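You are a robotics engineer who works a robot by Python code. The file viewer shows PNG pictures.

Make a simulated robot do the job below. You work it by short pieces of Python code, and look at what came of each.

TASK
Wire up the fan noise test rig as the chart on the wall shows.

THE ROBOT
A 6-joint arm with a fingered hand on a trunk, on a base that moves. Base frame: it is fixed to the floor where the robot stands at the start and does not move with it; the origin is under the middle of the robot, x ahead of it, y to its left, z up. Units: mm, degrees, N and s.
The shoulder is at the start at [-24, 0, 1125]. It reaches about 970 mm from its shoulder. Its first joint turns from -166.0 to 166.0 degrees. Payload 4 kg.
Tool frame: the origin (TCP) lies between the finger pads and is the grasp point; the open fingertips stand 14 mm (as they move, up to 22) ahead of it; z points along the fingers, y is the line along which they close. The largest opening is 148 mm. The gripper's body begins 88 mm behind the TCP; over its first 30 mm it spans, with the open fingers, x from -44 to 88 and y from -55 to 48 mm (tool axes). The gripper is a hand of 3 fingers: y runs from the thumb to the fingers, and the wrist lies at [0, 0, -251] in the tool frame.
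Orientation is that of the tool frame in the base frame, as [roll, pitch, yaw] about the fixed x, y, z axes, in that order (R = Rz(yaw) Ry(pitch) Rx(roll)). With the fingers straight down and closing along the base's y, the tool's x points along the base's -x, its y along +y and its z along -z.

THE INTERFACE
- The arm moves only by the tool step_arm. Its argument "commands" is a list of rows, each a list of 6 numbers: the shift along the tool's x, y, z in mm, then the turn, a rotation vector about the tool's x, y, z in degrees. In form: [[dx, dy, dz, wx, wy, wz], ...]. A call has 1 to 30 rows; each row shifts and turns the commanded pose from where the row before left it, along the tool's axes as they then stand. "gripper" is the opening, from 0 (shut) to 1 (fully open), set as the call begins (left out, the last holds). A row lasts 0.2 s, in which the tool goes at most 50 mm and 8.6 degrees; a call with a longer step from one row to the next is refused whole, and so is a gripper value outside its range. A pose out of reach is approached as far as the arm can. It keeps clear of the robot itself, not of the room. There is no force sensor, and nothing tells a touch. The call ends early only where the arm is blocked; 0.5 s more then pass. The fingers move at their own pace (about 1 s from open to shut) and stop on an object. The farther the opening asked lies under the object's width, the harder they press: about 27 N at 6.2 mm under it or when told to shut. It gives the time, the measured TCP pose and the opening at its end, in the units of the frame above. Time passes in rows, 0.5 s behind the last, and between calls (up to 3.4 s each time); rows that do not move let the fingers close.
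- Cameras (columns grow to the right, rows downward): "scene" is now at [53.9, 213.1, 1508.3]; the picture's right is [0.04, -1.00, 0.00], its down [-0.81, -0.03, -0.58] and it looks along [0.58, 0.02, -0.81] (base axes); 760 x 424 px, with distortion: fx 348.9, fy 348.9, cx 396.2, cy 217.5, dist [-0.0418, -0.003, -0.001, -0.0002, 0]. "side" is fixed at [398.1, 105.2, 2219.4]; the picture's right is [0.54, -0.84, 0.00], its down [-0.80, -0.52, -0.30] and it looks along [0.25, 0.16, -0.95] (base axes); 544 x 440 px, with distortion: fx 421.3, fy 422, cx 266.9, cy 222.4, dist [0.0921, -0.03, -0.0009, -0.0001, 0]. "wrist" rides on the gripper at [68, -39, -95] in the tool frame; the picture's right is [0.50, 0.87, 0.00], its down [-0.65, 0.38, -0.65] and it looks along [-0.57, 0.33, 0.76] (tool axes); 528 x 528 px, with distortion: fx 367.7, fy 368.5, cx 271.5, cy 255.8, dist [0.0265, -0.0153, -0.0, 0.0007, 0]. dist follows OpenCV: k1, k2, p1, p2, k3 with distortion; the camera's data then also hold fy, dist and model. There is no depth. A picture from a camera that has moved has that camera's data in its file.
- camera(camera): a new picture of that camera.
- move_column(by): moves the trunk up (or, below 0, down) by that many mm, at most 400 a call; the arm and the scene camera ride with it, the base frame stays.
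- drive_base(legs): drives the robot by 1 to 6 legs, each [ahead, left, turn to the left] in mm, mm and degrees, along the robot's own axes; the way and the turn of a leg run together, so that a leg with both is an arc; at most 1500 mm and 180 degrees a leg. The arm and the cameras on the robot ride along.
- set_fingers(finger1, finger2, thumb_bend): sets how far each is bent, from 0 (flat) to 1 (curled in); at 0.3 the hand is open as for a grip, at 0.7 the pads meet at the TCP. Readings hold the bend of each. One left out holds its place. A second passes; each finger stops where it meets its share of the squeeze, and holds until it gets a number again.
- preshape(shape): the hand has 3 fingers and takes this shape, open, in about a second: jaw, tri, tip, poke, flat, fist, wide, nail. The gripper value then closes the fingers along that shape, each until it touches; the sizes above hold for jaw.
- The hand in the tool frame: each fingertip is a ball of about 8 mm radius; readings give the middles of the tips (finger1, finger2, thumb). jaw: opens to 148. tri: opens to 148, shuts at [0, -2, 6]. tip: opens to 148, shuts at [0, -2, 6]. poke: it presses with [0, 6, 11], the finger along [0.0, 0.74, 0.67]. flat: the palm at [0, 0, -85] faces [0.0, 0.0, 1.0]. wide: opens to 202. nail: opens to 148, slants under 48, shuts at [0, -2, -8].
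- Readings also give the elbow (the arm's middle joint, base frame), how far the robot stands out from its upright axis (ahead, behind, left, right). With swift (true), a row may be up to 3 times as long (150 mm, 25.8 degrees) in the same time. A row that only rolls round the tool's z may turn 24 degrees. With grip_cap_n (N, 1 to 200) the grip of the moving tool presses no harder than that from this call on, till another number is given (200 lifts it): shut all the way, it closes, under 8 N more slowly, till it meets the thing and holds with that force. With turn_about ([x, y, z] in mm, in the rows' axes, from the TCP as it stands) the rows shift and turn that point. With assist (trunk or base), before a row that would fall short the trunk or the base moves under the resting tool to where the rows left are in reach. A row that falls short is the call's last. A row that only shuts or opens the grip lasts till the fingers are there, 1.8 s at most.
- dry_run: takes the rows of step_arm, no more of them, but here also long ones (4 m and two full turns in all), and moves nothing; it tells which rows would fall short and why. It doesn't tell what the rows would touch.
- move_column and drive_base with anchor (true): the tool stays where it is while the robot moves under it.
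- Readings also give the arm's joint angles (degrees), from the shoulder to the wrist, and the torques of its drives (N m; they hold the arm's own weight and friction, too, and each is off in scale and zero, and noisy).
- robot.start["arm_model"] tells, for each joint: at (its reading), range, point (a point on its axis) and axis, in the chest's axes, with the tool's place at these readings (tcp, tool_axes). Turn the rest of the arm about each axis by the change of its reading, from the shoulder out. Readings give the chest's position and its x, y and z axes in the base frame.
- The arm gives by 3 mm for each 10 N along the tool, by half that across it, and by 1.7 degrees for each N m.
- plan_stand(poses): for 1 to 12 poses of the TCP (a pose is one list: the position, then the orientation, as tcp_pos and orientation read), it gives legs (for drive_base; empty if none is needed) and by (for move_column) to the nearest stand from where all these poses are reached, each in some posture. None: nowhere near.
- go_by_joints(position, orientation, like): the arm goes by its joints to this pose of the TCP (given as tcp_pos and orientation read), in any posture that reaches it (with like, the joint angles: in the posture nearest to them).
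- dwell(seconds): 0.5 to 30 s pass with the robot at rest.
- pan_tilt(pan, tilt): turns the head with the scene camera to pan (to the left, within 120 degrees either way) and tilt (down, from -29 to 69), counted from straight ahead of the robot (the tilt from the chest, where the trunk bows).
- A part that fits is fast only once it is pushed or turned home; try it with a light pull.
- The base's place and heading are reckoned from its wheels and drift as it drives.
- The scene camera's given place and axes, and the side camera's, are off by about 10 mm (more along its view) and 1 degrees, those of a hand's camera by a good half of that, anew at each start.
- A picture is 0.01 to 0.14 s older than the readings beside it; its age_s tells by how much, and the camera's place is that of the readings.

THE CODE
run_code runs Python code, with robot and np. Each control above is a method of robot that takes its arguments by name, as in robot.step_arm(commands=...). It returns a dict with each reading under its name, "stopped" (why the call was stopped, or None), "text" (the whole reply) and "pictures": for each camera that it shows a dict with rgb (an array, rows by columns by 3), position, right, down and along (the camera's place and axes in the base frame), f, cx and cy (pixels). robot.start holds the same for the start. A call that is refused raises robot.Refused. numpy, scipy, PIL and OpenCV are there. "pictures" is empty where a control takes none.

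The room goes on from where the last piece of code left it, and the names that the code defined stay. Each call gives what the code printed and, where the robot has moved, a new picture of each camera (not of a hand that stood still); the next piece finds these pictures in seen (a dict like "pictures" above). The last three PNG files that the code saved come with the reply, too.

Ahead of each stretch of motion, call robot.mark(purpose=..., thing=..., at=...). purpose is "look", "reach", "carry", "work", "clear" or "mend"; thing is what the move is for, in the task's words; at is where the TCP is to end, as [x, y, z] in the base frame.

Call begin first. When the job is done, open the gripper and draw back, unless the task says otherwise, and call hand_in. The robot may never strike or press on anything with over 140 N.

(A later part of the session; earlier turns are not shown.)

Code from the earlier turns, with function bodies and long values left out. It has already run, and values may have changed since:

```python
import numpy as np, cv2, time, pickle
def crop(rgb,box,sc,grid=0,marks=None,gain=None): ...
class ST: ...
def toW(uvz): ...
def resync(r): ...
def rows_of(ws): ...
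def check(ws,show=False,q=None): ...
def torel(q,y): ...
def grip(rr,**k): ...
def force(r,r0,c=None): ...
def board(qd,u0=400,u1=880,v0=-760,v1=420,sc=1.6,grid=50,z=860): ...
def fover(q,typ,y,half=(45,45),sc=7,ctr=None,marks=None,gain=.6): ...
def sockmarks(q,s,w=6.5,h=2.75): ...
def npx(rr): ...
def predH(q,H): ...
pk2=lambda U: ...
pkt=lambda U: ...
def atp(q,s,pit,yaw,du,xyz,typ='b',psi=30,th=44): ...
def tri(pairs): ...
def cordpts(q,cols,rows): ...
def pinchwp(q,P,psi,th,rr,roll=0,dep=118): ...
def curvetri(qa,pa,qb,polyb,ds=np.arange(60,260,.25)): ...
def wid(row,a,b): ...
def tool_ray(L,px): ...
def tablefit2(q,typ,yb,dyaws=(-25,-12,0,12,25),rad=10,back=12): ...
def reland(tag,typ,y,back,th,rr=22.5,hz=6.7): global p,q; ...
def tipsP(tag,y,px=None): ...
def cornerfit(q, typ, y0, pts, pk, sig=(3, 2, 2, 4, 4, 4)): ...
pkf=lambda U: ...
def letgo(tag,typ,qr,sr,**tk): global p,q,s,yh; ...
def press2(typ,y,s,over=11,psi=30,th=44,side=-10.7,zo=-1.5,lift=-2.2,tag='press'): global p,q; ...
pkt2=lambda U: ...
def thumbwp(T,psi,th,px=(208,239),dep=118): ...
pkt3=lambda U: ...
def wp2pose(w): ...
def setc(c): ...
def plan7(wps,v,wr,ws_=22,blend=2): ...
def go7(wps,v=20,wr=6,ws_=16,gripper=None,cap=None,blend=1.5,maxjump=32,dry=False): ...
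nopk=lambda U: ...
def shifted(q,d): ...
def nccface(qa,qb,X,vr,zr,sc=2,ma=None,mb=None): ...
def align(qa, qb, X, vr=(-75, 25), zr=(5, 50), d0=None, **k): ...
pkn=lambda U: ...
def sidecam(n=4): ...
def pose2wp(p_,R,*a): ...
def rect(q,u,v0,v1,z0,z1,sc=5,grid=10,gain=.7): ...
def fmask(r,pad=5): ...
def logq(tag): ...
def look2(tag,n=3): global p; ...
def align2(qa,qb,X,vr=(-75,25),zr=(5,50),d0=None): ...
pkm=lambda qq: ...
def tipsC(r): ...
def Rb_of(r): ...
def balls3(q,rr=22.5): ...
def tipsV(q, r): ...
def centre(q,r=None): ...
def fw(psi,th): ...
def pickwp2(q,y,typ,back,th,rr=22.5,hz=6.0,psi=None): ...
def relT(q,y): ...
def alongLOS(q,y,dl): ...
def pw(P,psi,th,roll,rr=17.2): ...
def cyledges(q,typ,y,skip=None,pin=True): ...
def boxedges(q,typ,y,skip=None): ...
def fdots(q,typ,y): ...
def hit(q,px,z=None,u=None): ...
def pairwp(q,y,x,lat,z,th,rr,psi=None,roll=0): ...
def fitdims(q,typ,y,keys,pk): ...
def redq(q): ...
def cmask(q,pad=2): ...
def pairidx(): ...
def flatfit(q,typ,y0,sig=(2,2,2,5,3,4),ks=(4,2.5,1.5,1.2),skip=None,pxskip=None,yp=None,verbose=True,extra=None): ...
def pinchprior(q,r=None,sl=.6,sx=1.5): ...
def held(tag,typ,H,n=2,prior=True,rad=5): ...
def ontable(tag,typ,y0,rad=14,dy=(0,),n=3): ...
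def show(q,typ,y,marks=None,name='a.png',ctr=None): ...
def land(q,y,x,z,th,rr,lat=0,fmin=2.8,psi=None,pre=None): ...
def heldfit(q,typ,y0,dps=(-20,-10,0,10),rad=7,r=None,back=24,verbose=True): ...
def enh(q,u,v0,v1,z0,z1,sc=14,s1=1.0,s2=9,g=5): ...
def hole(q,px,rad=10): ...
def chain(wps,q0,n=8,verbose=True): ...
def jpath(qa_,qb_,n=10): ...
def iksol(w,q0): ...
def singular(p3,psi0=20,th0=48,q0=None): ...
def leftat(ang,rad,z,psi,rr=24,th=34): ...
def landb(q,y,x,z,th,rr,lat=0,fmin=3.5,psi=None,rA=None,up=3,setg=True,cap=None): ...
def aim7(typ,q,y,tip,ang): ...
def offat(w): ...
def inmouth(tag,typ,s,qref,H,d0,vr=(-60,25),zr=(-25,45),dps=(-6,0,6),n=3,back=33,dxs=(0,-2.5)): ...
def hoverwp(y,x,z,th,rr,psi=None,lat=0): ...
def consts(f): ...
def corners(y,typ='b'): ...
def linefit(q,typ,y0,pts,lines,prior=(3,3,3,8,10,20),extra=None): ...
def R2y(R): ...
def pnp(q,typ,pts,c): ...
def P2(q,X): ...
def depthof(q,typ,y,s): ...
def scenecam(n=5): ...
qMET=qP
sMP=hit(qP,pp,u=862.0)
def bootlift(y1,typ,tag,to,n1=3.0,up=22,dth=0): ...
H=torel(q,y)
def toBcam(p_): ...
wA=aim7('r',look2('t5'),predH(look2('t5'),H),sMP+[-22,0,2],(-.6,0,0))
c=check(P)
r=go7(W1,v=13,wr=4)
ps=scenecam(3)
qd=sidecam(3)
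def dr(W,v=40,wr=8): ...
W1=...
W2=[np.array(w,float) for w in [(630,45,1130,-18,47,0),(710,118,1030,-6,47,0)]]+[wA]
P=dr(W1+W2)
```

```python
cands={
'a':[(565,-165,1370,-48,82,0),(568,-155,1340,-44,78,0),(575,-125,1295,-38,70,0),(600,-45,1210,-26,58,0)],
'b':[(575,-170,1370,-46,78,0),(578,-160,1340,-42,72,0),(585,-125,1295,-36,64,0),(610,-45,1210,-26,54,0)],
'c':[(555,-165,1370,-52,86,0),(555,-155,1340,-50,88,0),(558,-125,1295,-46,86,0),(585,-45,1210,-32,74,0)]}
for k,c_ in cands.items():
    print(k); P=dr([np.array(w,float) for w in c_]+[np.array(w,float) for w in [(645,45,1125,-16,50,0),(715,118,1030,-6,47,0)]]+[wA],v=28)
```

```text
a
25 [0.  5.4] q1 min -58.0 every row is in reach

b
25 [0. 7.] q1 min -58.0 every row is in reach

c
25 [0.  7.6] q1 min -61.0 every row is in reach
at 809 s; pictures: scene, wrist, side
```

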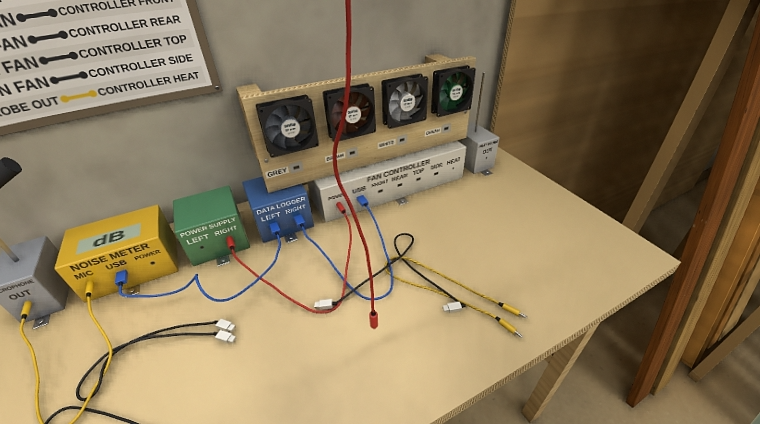

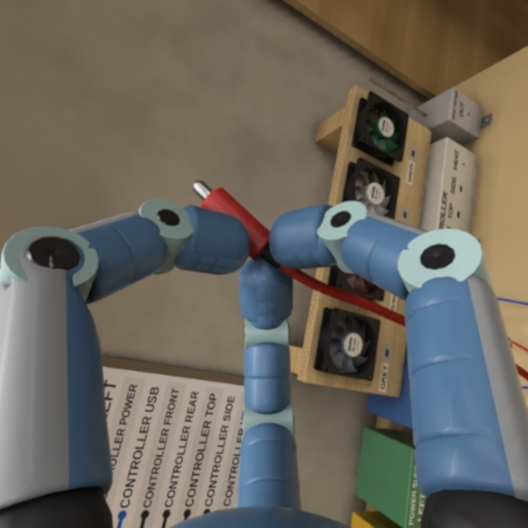

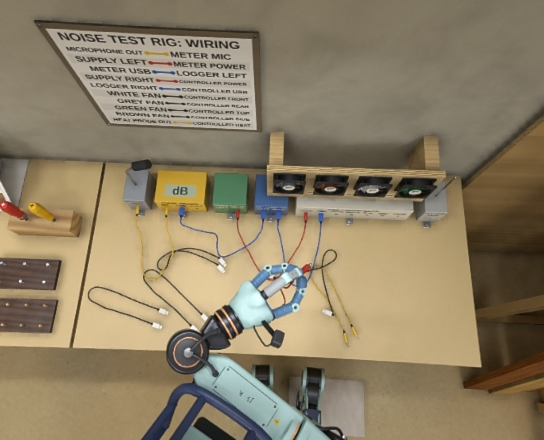

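```python
W1=[np.array(w,float) for w in [(562,-165,1370,-48,82,0),(565,-160,1330,-45,80,0),(572,-130,1285,-39,72,0),(595,-45,1200,-26,60,0)]]
P=dr(W1,v=14)
r=go7(W1,v=13,wr=4); print(r['fingertips'])
ps=scenecam(2); crop(ps['rgb'],(100,180,500,424),4).save('b.png')
```

```text
19 [0.  3.4] q1 min -59.0 every row is in reach

t 813.7 21 rows; at [ 595.  -45. 1200.  -26.   60.    0.] -120.00000000000003 err [-0.73 -2.    0.72 -0.08 -0.2   0.  ] q [-56.5, -14.9, 0.0, 102.8, -70.7, 80.1, -90.1]
[[9.3, 4.8, -2.6], [-9.8, 4.4, -2.3], [0.1, -16.4, -8.0]]
at 814 s; pictures: scene, wrist, side, b.png
```

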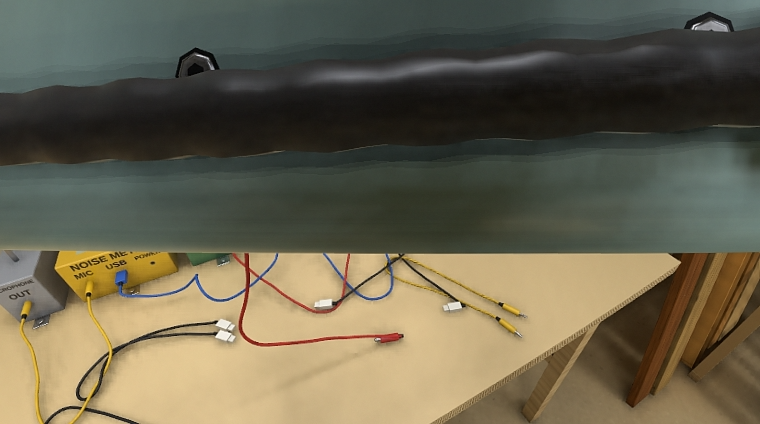

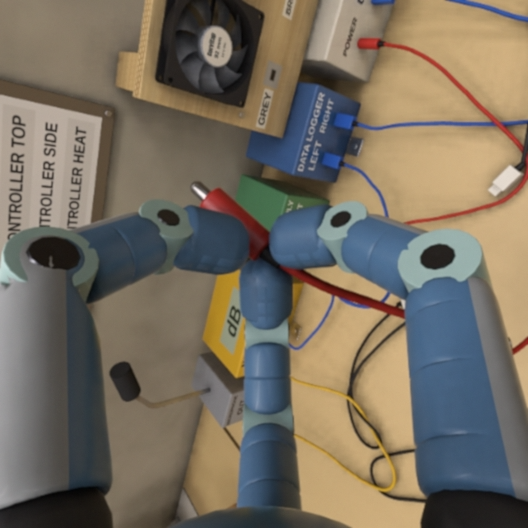

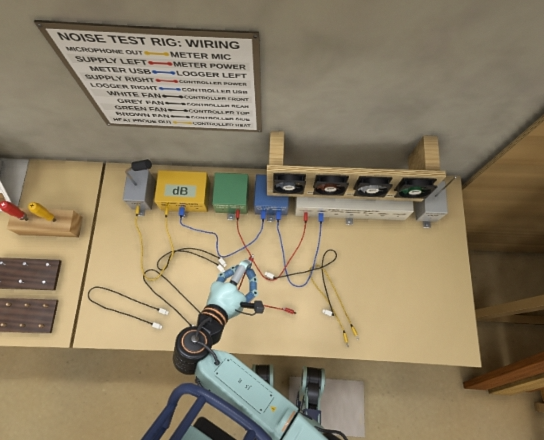

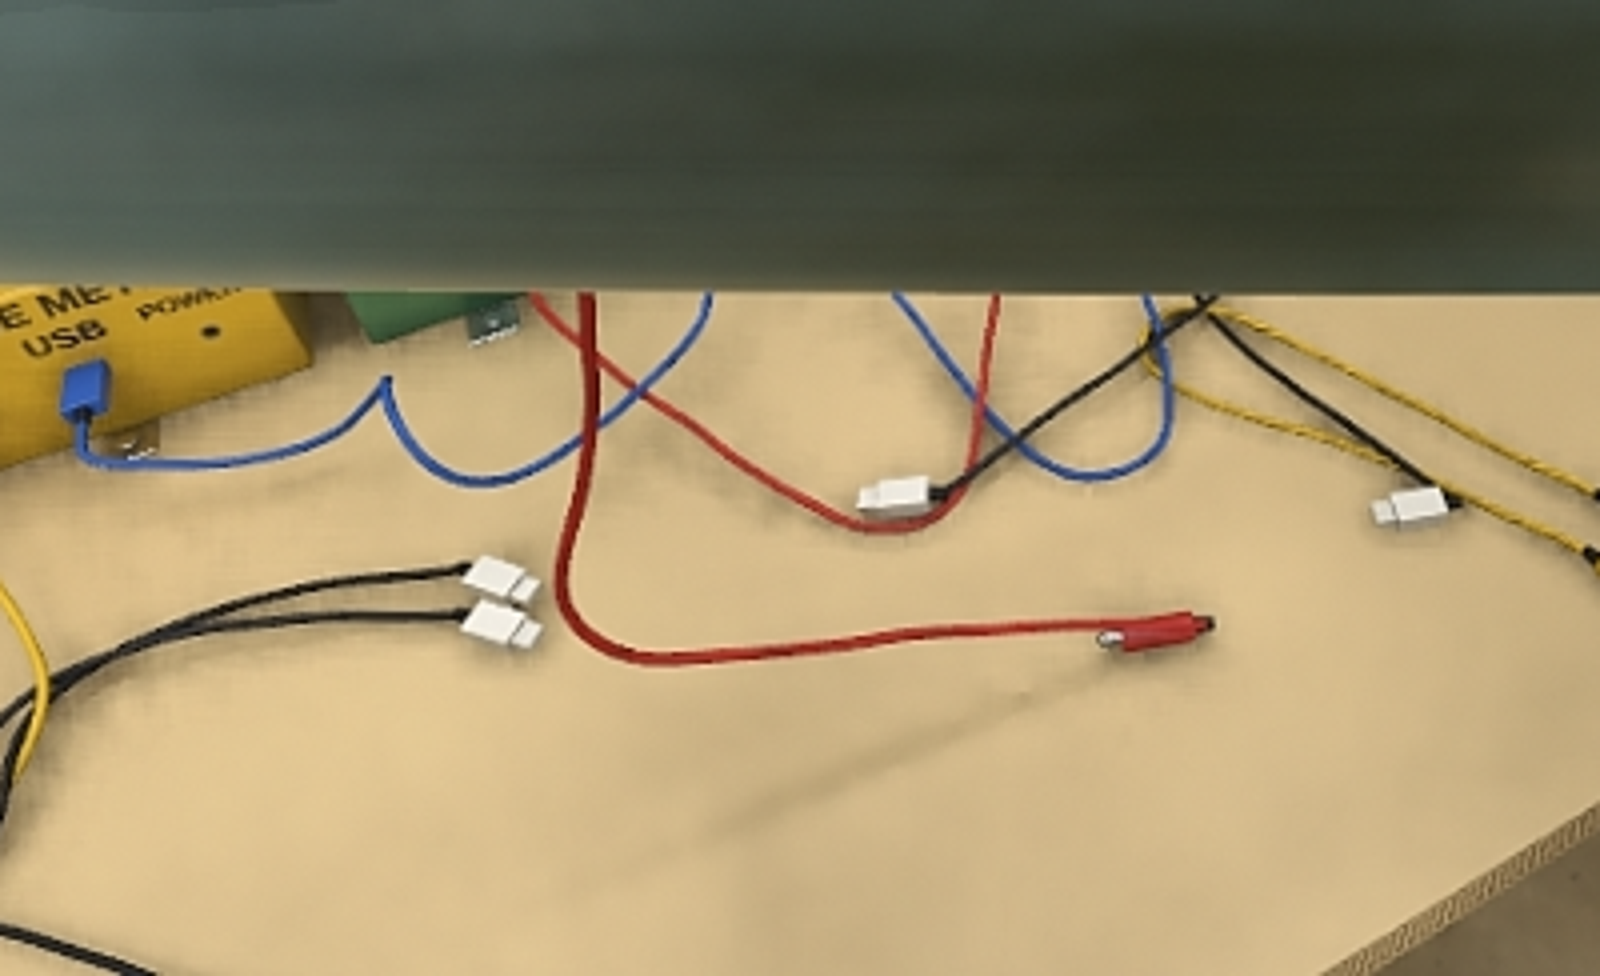

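```python
W2=[np.array(w,float) for w in [(640,90,1200,-12,55,0),(690,200,1190,0,52,0)]]
W3=[np.array(w,float) for w in [(705,195,1090,0,49,0),(745,160,980,0,47,0)]]+[wA]
P=dr(W2+W3,v=25)
r=go7(W2,v=16,wr=4); print(r['fingertips'])
qd=sidecam(2); board(qd,410,880,-300,350,2.4,50).save('a.png')
```

```text
24 [0.  4.5] q1 min -60.0 every row is in reach

t 817.7 18 rows; at [ 690.  200. 1190.   -0.   52.    0.] -120.00000000000003 err [-1.06 -1.43  1.51  0.12  0.1  -0.1 ] q [-58.7, 14.3, 0.0, 64.4, -55.9, 66.8, -116.5]
[[9.3, 4.8, -2.6], [-9.8, 4.4, -2.3], [0.1, -16.4, -8.0]]
at 818 s; pictures: scene, wrist, side, a.png
```

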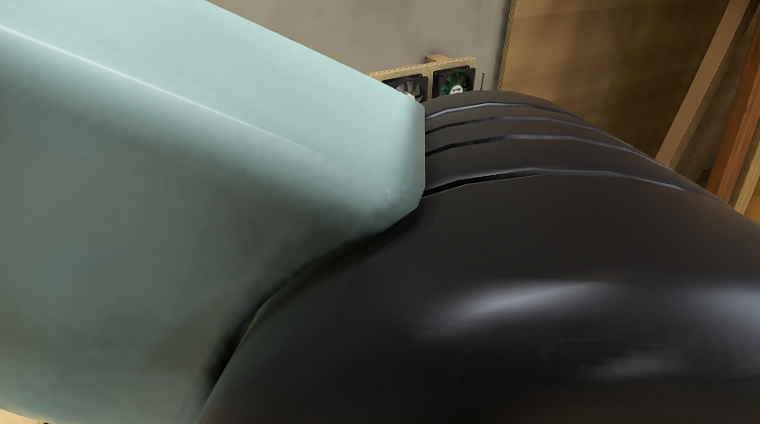

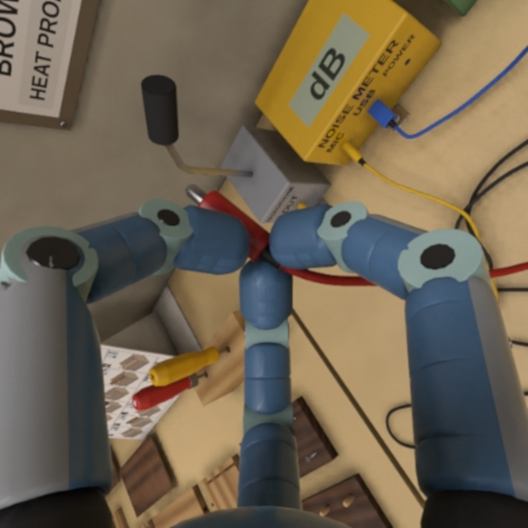

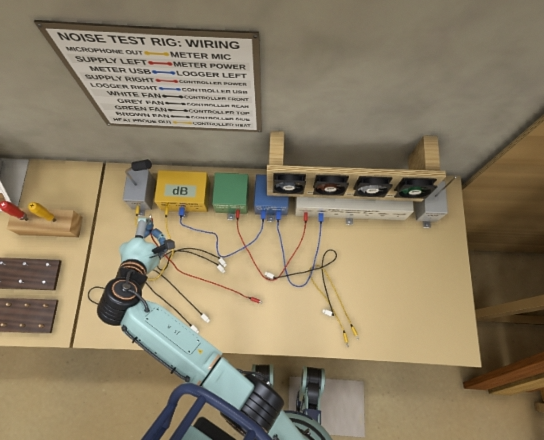

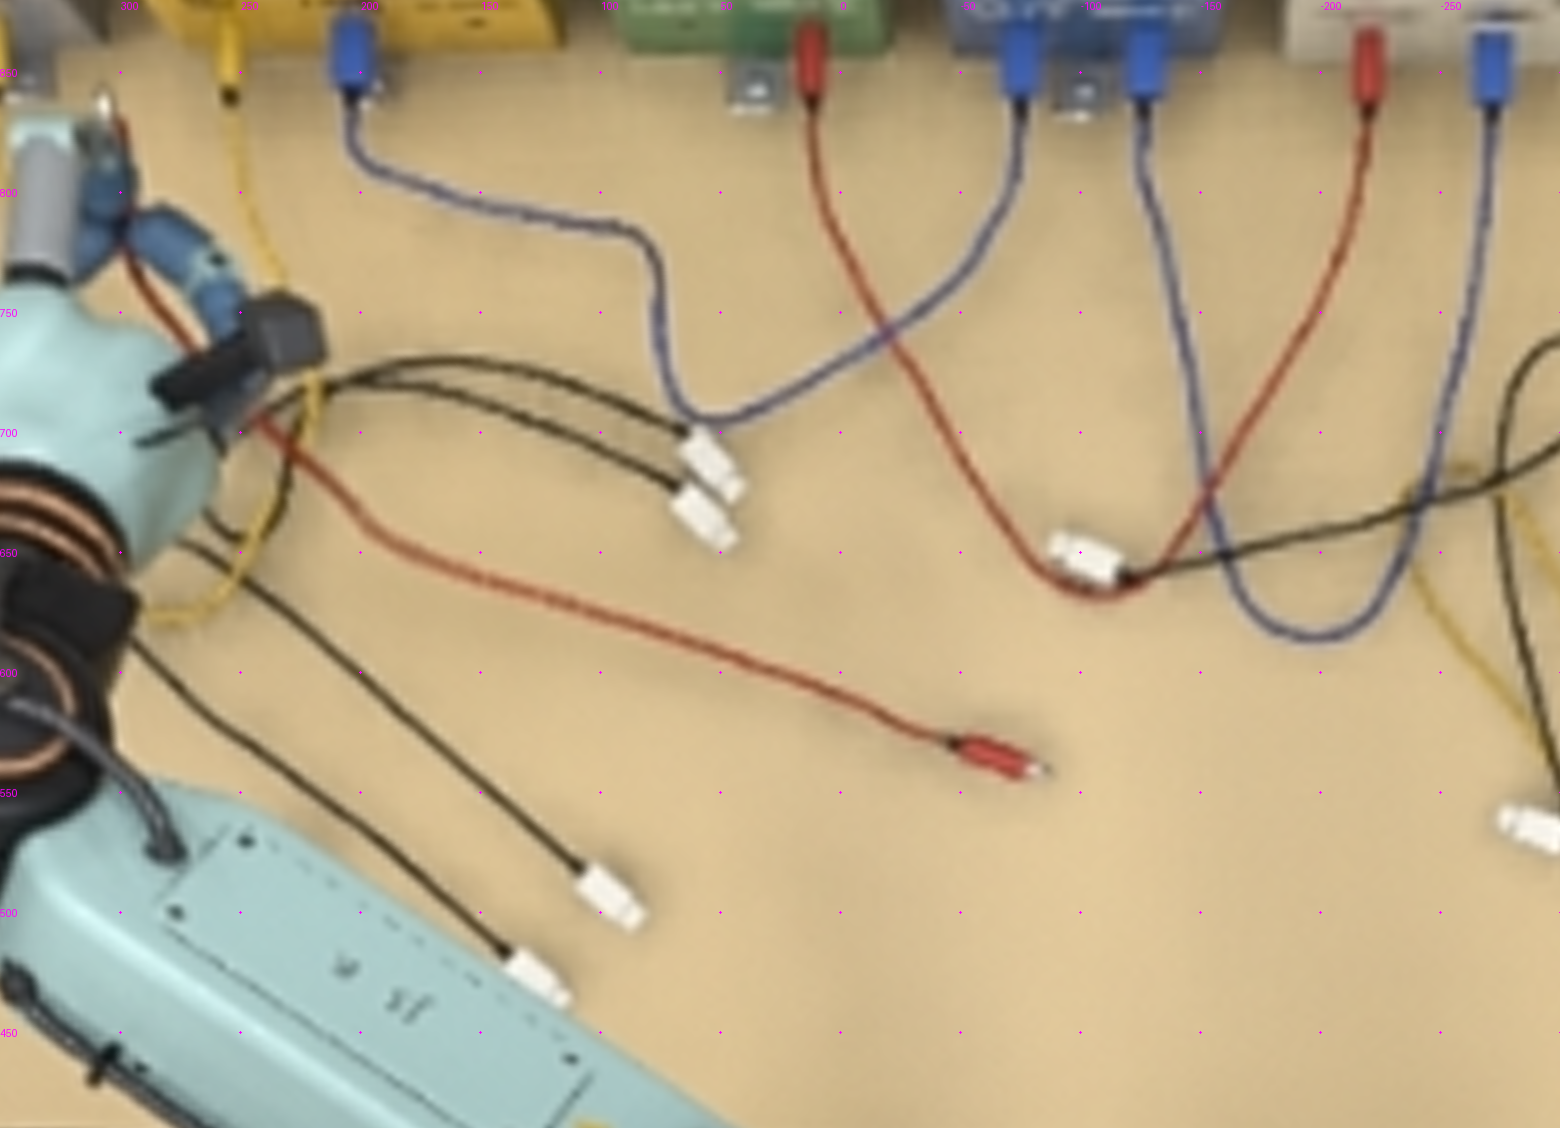

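```python
r=go7(W3,v=16,wr=4); print(r['fingertips']); rB=r
q,y,d=inmouth('t6','r',sMP,qMET,H,None,vr=(-22,70),zr=(-25,45),dps=(-8,0,8))
show(q,'r',y,marks=sockmarks(q,sMP,3,3))
```

```text
t 823.3 21 rows; at [790.09 140.53 909.36  -0.8   46.7    0.  ] -120.00000000000003 err [-0.07  0.12  0.89  0.42  0.3   0.2 ] q [-39.5, 25.9, 0.0, 86.1, -68.0, 35.5, -94.5]
[[9.3, 4.8, -2.6], [-9.8, 4.4, -2.3], [0.1, -16.4, -8.0]]
track [0.94 0.04] ncc 0.97 area 3522
align [-0.49 -1.3   0.28] ncc 0.972
plug [1.99 5.33 0.2 ] tip-socket [-23.73  -0.02   9.19] score 40.0 [[-34.5, -9.6, -2.9], [-33.2, 9.5, -2.9], [-21.9, -0.9, 15.2]] [  9.3   4.8  -2.6  -9.8   4.4  -2.3   0.1 -16.4  -8. ]
at 824 s; pictures: scene, wrist, side, a.png
```

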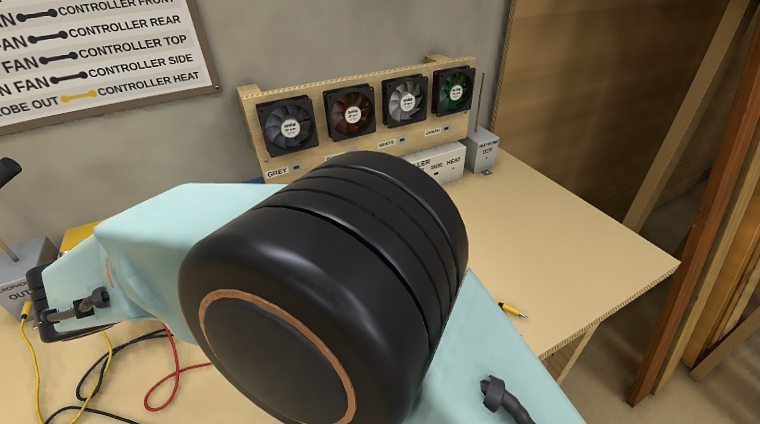

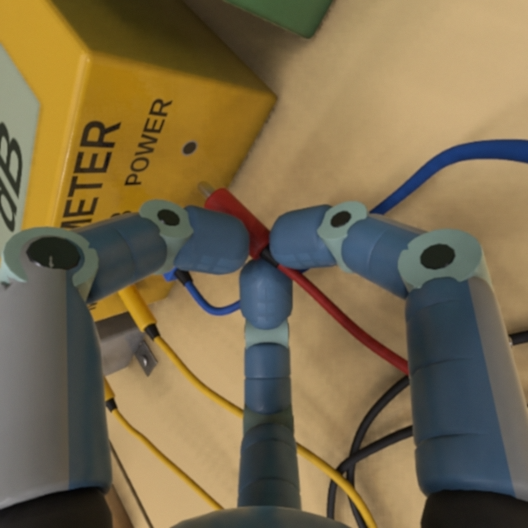

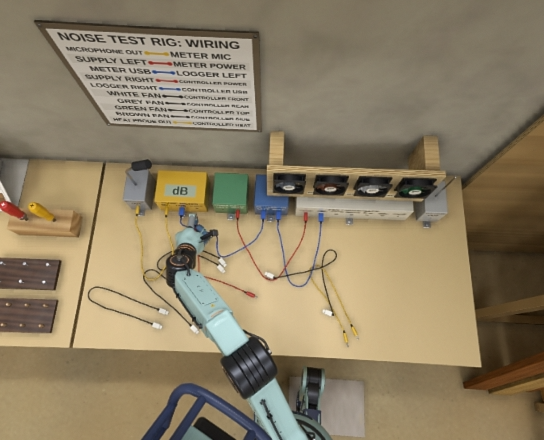

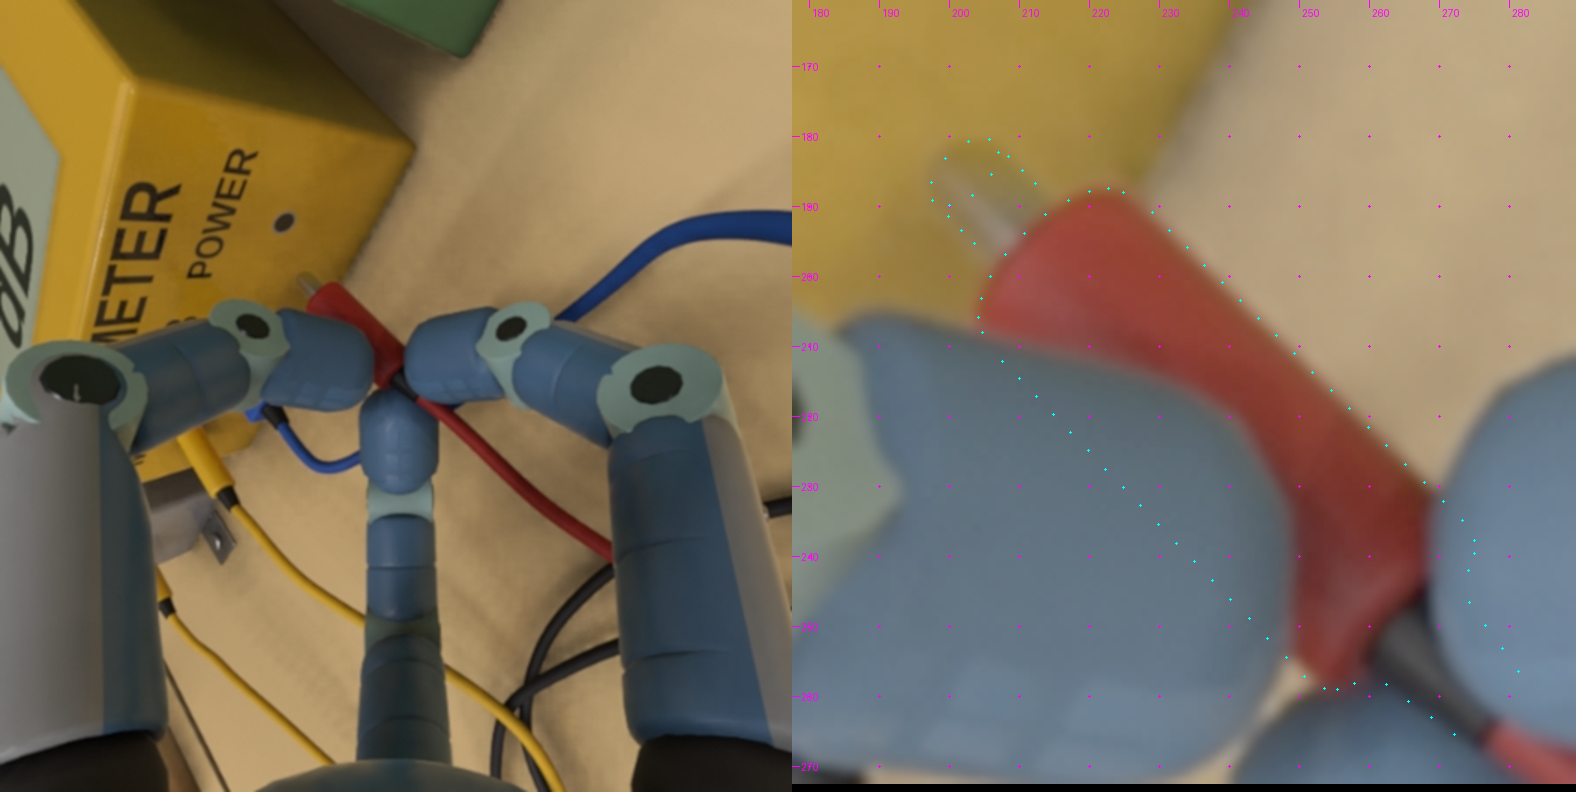

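```python
H=torel(q,y)
w=aim7('r',q,y,sMP+[-8,0,0],(-.6,0,0)); print(np.round(w,1))
r=go7([w],v=5,wr=3); rB=r
q,y,d=inmouth('t7','r',sMP,qMET,H,d,vr=(-22,70),zr=(-25,45),dps=(-4,0,4))
fover(q,'r',y,half=(55,55),sc=9,ctr=np.array([225,195]),marks=sockmarks(q,sMP,3,3)).save('a.png')
```

```text
[806.3 142.8 905.5  -3.4  41.4   0. ]
t 828.6 5 rows; at [806.34 142.81 905.54  -3.4   41.37   0.  ] -120.00000000000003 err [-1.91 -0.59  0.68  0.22 -0.17  0.1 ] q [-38.5, 29.7, 0.0, 76.6, -52.8, 40.4, -108.1]
align [-0.86 -0.39  1.31] ncc 0.952
plug [-0.31 -0.27  0.34] tip-socket [-9.61  0.18  0.36] score 38.0 [[-34.2, -9.6, -3.0], [-32.8, 9.4, -3.0], [-21.5, -1.0, 15.0]] [  9.3   4.8  -2.6  -9.8   4.4  -2.3   0.1 -16.4  -8. ]
at 829 s; pictures: scene, wrist, side, a.png
```

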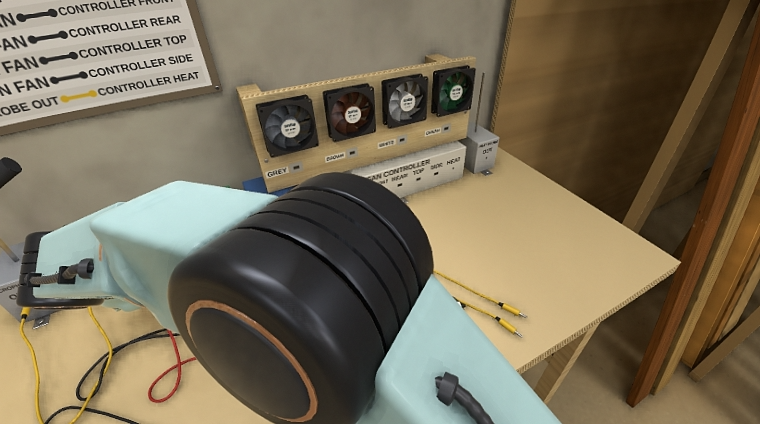

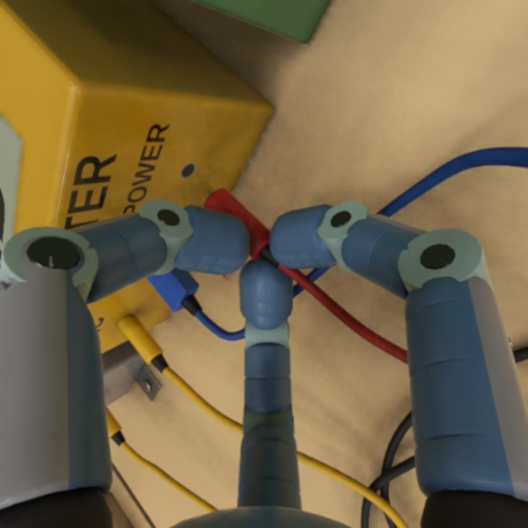

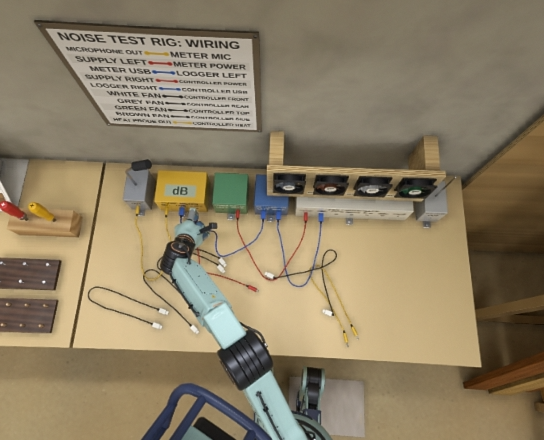

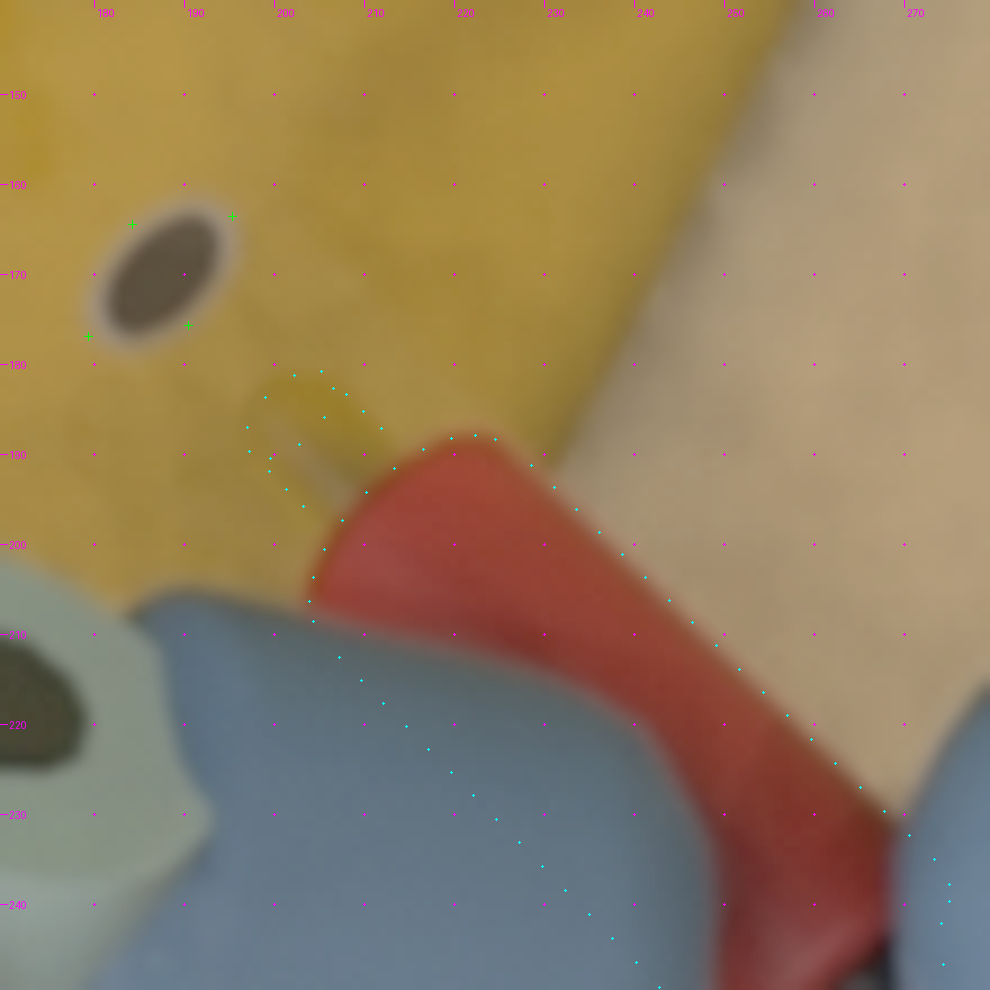

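```python
H=torel(q,y)
robot.mark(purpose="work", thing="second red cable's plug into METER POWER", at=list(np.round(toW(ST.w[:3]+[19,0,0]),0)))
r=go7([ST.w+[8,-0.2,-0.3,0,0,0],ST.w+[14,-0.2,0,0,0,0]],v=2.6); print(r['fingertips'],force(r,rB)[0])
q,y,d=inmouth('t8','r',sMP,qMET,H,d,vr=(-22,70),zr=(-25,45),dps=(-4,0,4))
fover(q,'r',y,half=(55,55),sc=9,ctr=np.array([225,195]),marks=sockmarks(q,sMP,3,3)).save('a.png')
```

```text
t 830.7 7 rows; at [820.34 142.61 905.54  -3.4   41.37   0.  ] -120.00000000000003 err [-3.2  -0.16 -0.22  0.22 -0.17  0.1 ] q [-37.7, 31.4, 0.0, 73.3, -50.9, 40.9, -110.9]
[[9.2, 6.0, -3.3], [-9.0, 5.9, -2.9], [0.1, -16.4, -8.0]] [ 3.75 -0.58  1.  ]
align [ 1.  -0.2  1.4] ncc 0.851
plug [-0.84 -0.17  0.46] tip-socket [ 1.56 -0.08  0.  ] score 38.0 [[-33.2, -9.3, -2.7], [-32.2, 8.9, -3.1], [-19.2, -0.6, 15.5]] [  9.2   6.   -3.3  -9.    5.9  -2.9   0.1 -16.4  -8. ]
at 831 s; pictures: scene, wrist, side, a.png
```

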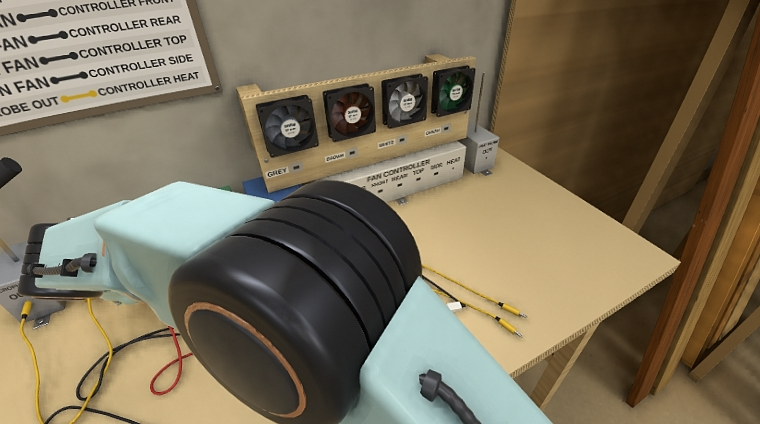

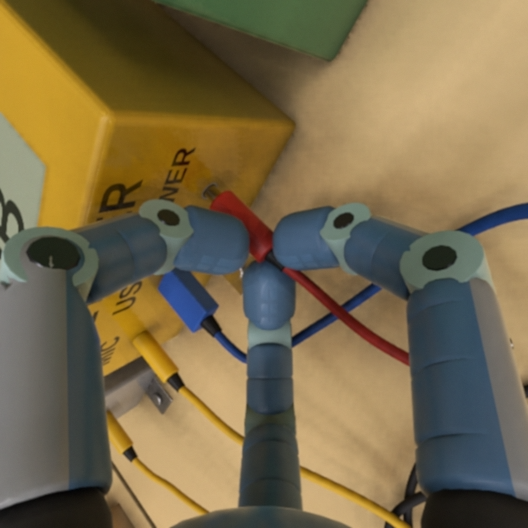

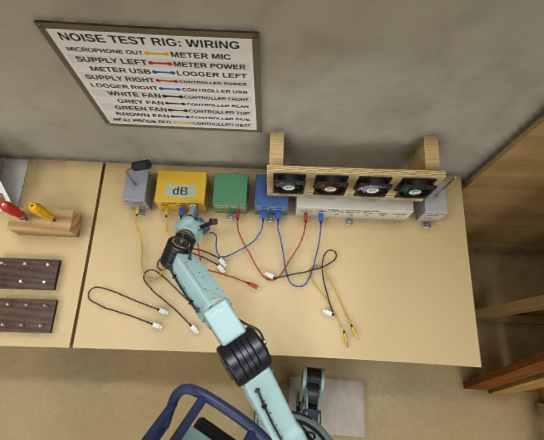

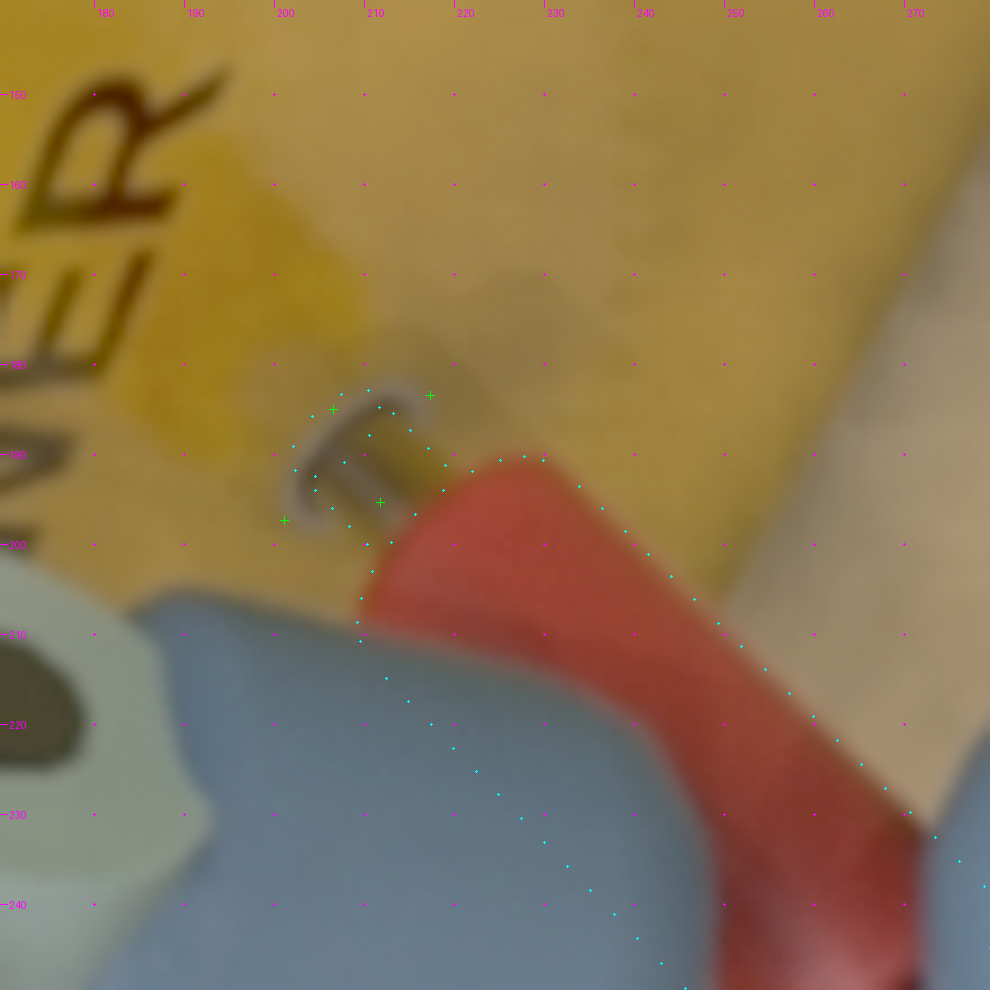

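```python
H=torel(q,y)
r=go7([ST.w+[8,0,2.8,0,1,0]],v=2.0); print(r['fingertips'],force(r,rB)[0])
q,y,d=inmouth('t9','r',sMP,qMET,H,d,vr=(-22,70),zr=(-25,45),dps=(-4,0,4))
fover(q,'r',y,half=(55,55),sc=9,ctr=np.array([235,200]),marks=sockmarks(q,sMP,3,3)).save('a.png')
```

```text
t 833.7 6 rows; at [828.34 142.61 908.34  -3.4   42.37   0.  ] -120.00000000000003 err [-4.77  0.28  1.39  0.22 -0.17  0.  ] q [-37.5, 31.8, 0.0, 72.4, -51.7, 40.7, -110.7]
[[9.6, 8.7, -2.6], [-9.5, 8.3, -3.4], [0.1, -16.4, -8.0]] [ 9.42 -0.6   0.97]
align [ 3.21  3.39 -2.62] ncc 0.235
plug [-0.64 -2.07  0.52] tip-socket [ 7.29  2.79 -1.01] score 37.7 [[-31.3, -9.5, -4.5], [-30.7, 9.6, -3.8], [-16.6, -0.5, 16.8]] [  9.6   8.7  -2.6  -9.5   8.3  -3.4   0.1 -16.4  -8. ]
at 834 s; pictures: scene, wrist, side, a.png
```

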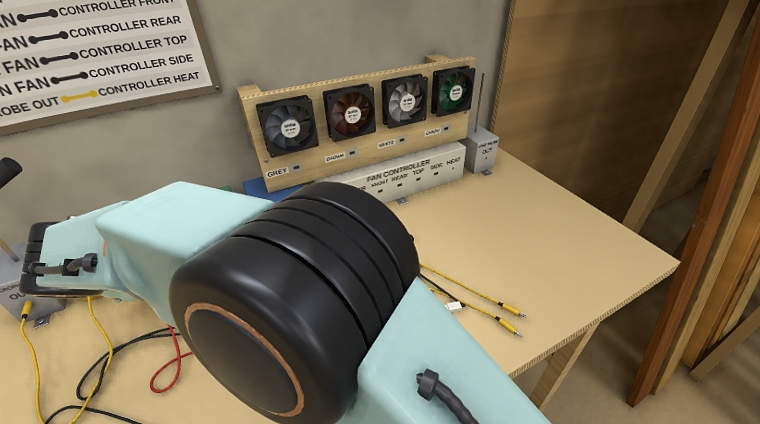

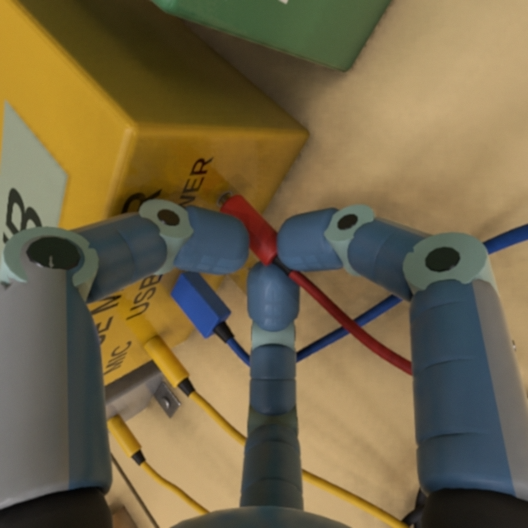

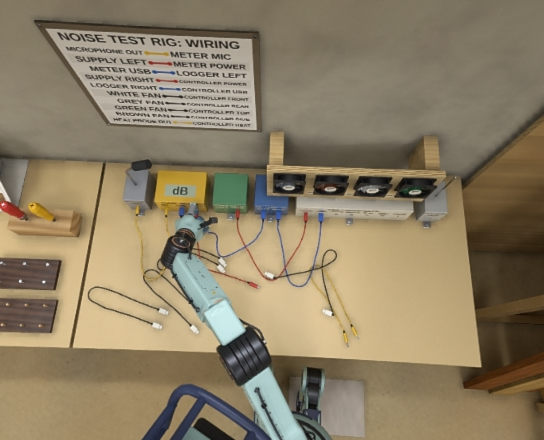

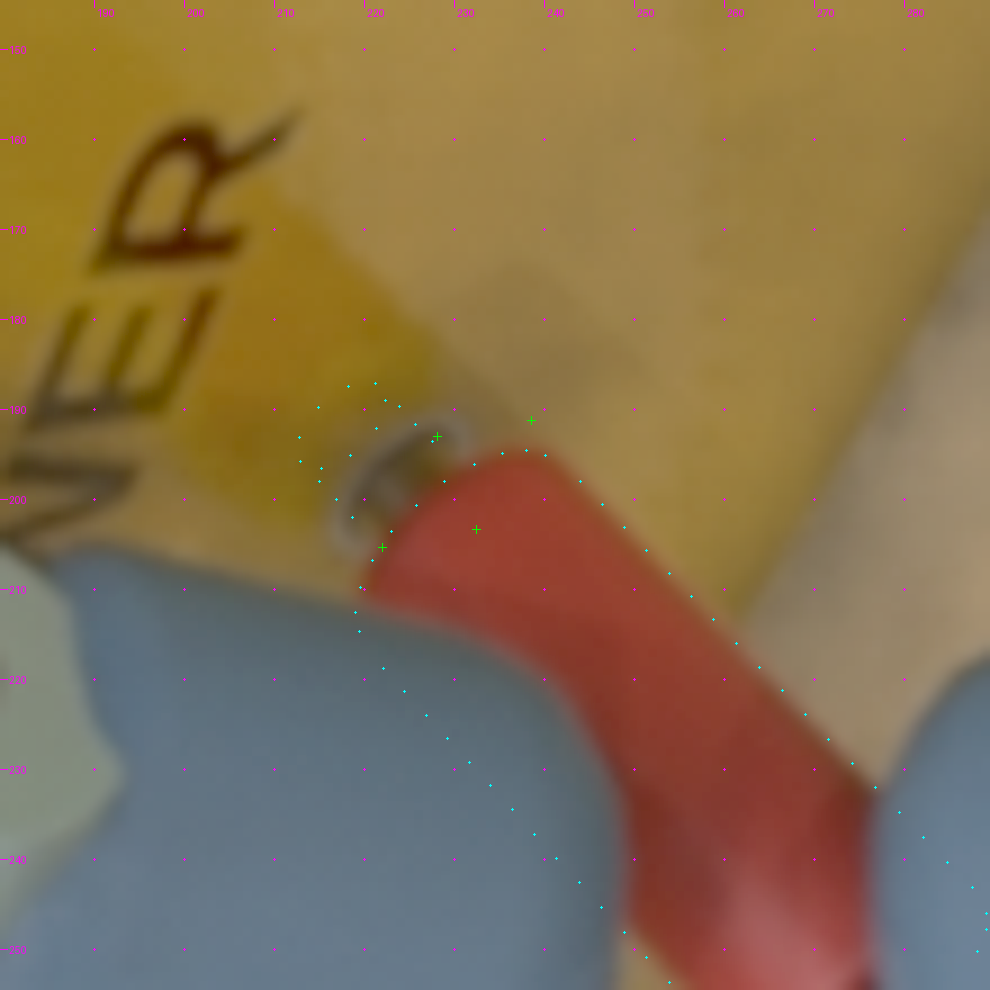

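```python
H=torel(q,y)
r=go7([ST.w+[5.2,0,2.5,0,3.5,0]],v=1.8,wr=1.2); print(r['fingertips'],force(r,rB)[0])
def findd(q1,qref,s,vr,zr,ds=(-3,0,3)):
    best=None
    import io,contextlib
    for dz in ds:
        for du in ds:
            b=io.StringIO()
            with contextlib.redirect_stdout(b): d_=align2(qref,q1,s,vr=vr,zr=zr,d0=np.array([du,0,dz],float))
            n=float(b.getvalue().split('ncc')[-1].split()[0])
            if best is None or n>best[0]: best=(n,d_)
    print('best',best); return best[1]
q1=look2('t10'); d=findd(q1,qMET,sMP,(-20,25),(-30,45))
q,y,d=inmouth('t10','r',sMP,qMET,H,d,vr=(-20,25),zr=(-30,45),dps=(-4,0,4))
depthof(q,'r',y,sMP)
fover(q,'r',y,half=(55,55),sc=9,ctr=np.array([235,200]),marks=sockmarks(q,sMP,3,3)).save('a.png')
```

```text
t 835.1 5 rows; at [833.54 142.61 910.84  -3.4   45.87   0.  ] -120.00000000000003 err [-6.15 -0.46  1.12  0.22  0.13  0.  ] q [-37.9, 31.5, 0.0, 74.6, -59.2, 38.9, -103.7]
[[9.6, 9.0, -2.0], [-8.4, 9.6, -2.5], [0.1, -16.4, -8.0]] [13.85 -0.45  2.53]
best (0.584, array([-0.93, -0.86,  2.47]))
align [-0.92 -0.86  2.47] ncc 0.585
plug [-2.34 -3.02  0.17] tip-socket [ 6.08 -2.3   3.21] score 36.8 [[-29.1, -9.0, -3.2], [-29.6, 9.0, -3.3], [-16.8, 0.3, 19.9]] [  9.6   9.   -2.   -8.4   9.6  -2.5   0.1 -16.4  -8. ]
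gap to face 0.29  (dv 0.36 dz 0.24; LOS shift 4.5)
at 835 s; pictures: scene, wrist, side, a.png
```

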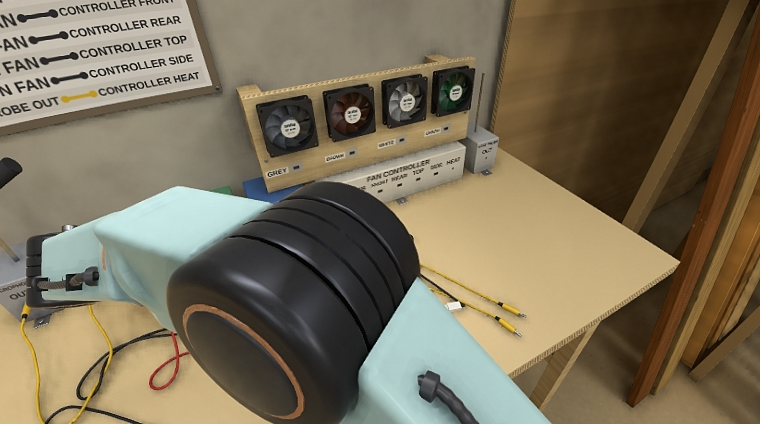

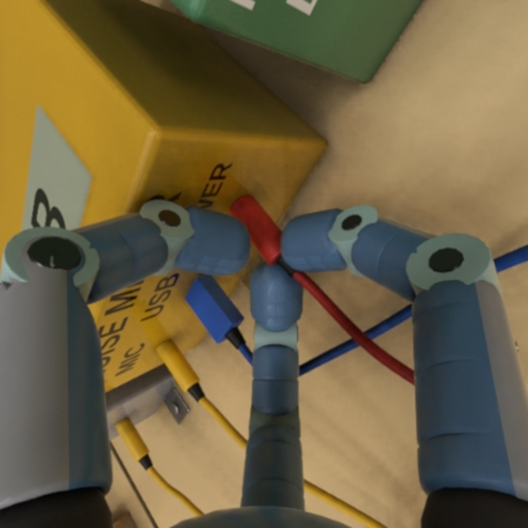

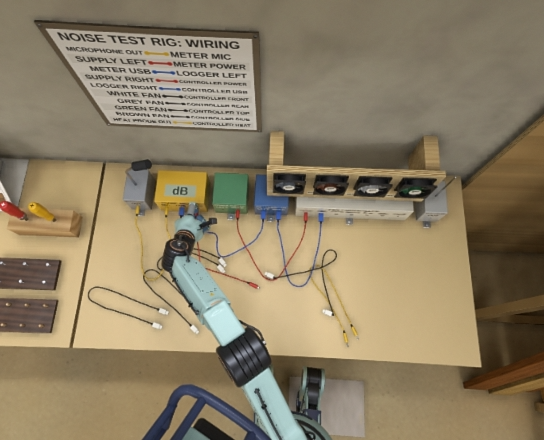

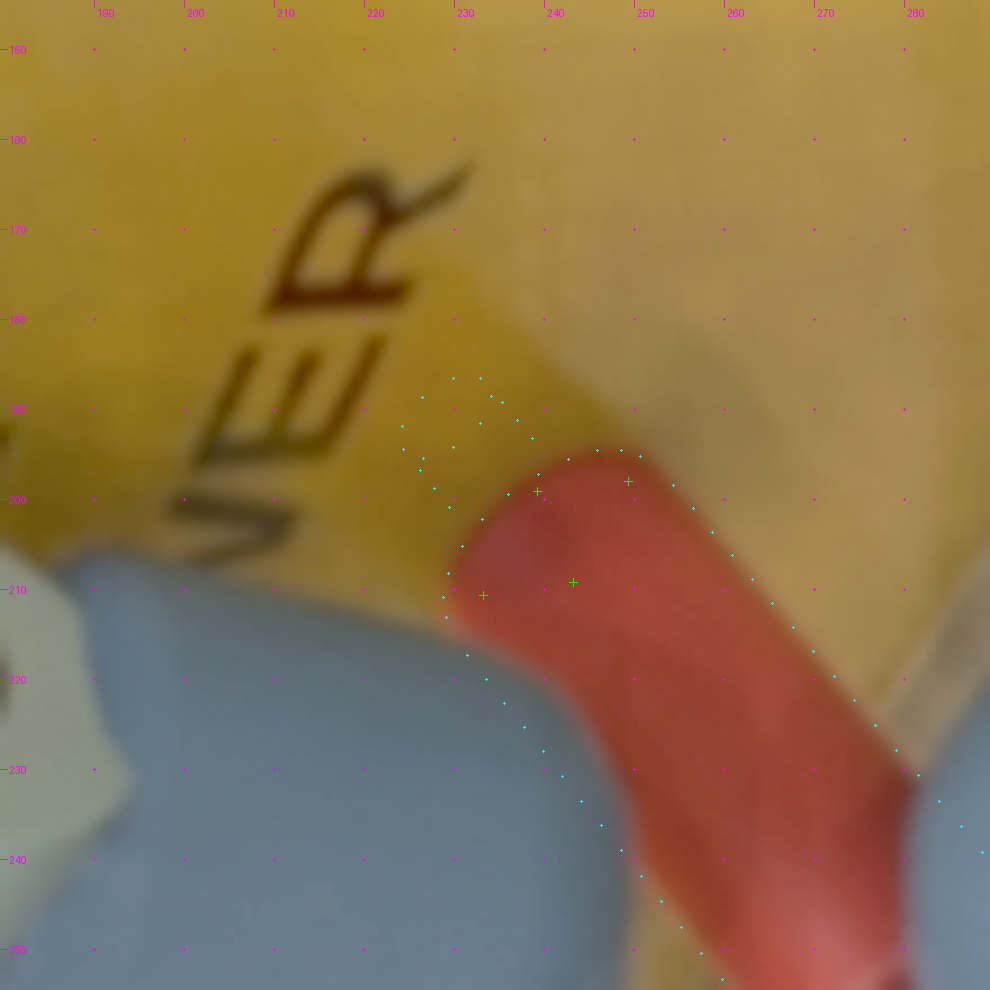

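```python
def release(dx=7,dz=2,rr=16.5,back=(-22,-4,30)):
    robot.mark(purpose="clear", thing=ST.thing, at=list(np.round(toW(ST.w[:3]+np.array(back)+[-dx,0,-dz]),0)))
    r=go7([ST.w+[-dx,0,-dz,0,0,0]],v=3); print(force(r,rB)[0])
    r=grip(rr,grip_cap_n=14)
    return go7([ST.w+[-5,0,8,0,0,0],ST.w+np.r_[back,0,0,0]],v=7)
ST.thing="second red cable's plug in METER POWER"
r=release()
q1=look2('t11'); d=findd(q1,qMET,sMP,(-20,30),(-30,45)); qs=shifted(q1,d)
y=flatfit(redq(qs),'r',np.r_[sMP,-.6,0,0],sig=(3,.4,.4,2,2,2),ks=(2,1.5,1.2),pxskip=pkm(redq(qs)) if False else None); print(np.round(y[:3]-sMP,2))
show(qs,'r',np.r_[sMP,-.6,0,0])
qd=sidecam(3); board(qd,410,880,-450,350,2.2,50).save('b.png')
```

```text
t 836.2 4 rows; at [826.54 142.61 908.84  -3.4   45.87   0.  ] -120.00000000000003 err [-1.21 -0.63  1.23  0.22  0.03  0.1 ] q [-38.1, 31.1, 0.0, 75.8, -60.5, 38.6, -102.2]
[ 1.9  -0.26  1.11]
t 836.9 [ -9.16  16.14  -9.6   18.37   0.02 -10.5   -8.29 -14.15  -8.  ]
t 838.6 7 rows; at [804.54 138.61 938.84  -3.4   45.87   0.  ] -120.00000000000003 err [-0.23  0.16  0.41  0.22  0.23  0.1 ] q [-39.5, 26.3, 0.0, 79.4, -59.8, 40.3, -102.6]
best (0.831, array([ 0.6 , -0.41,  0.01]))
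flat [862.38 141.52 897.44  -1.88  -1.44   0.  ] +- [0.33 0.21 0.36 0.93 1.52 2.  ] n 61 med 0.09
[0.38 0.21 0.21]
at 839 s; pictures: scene, wrist, side, a.png, b.png
```

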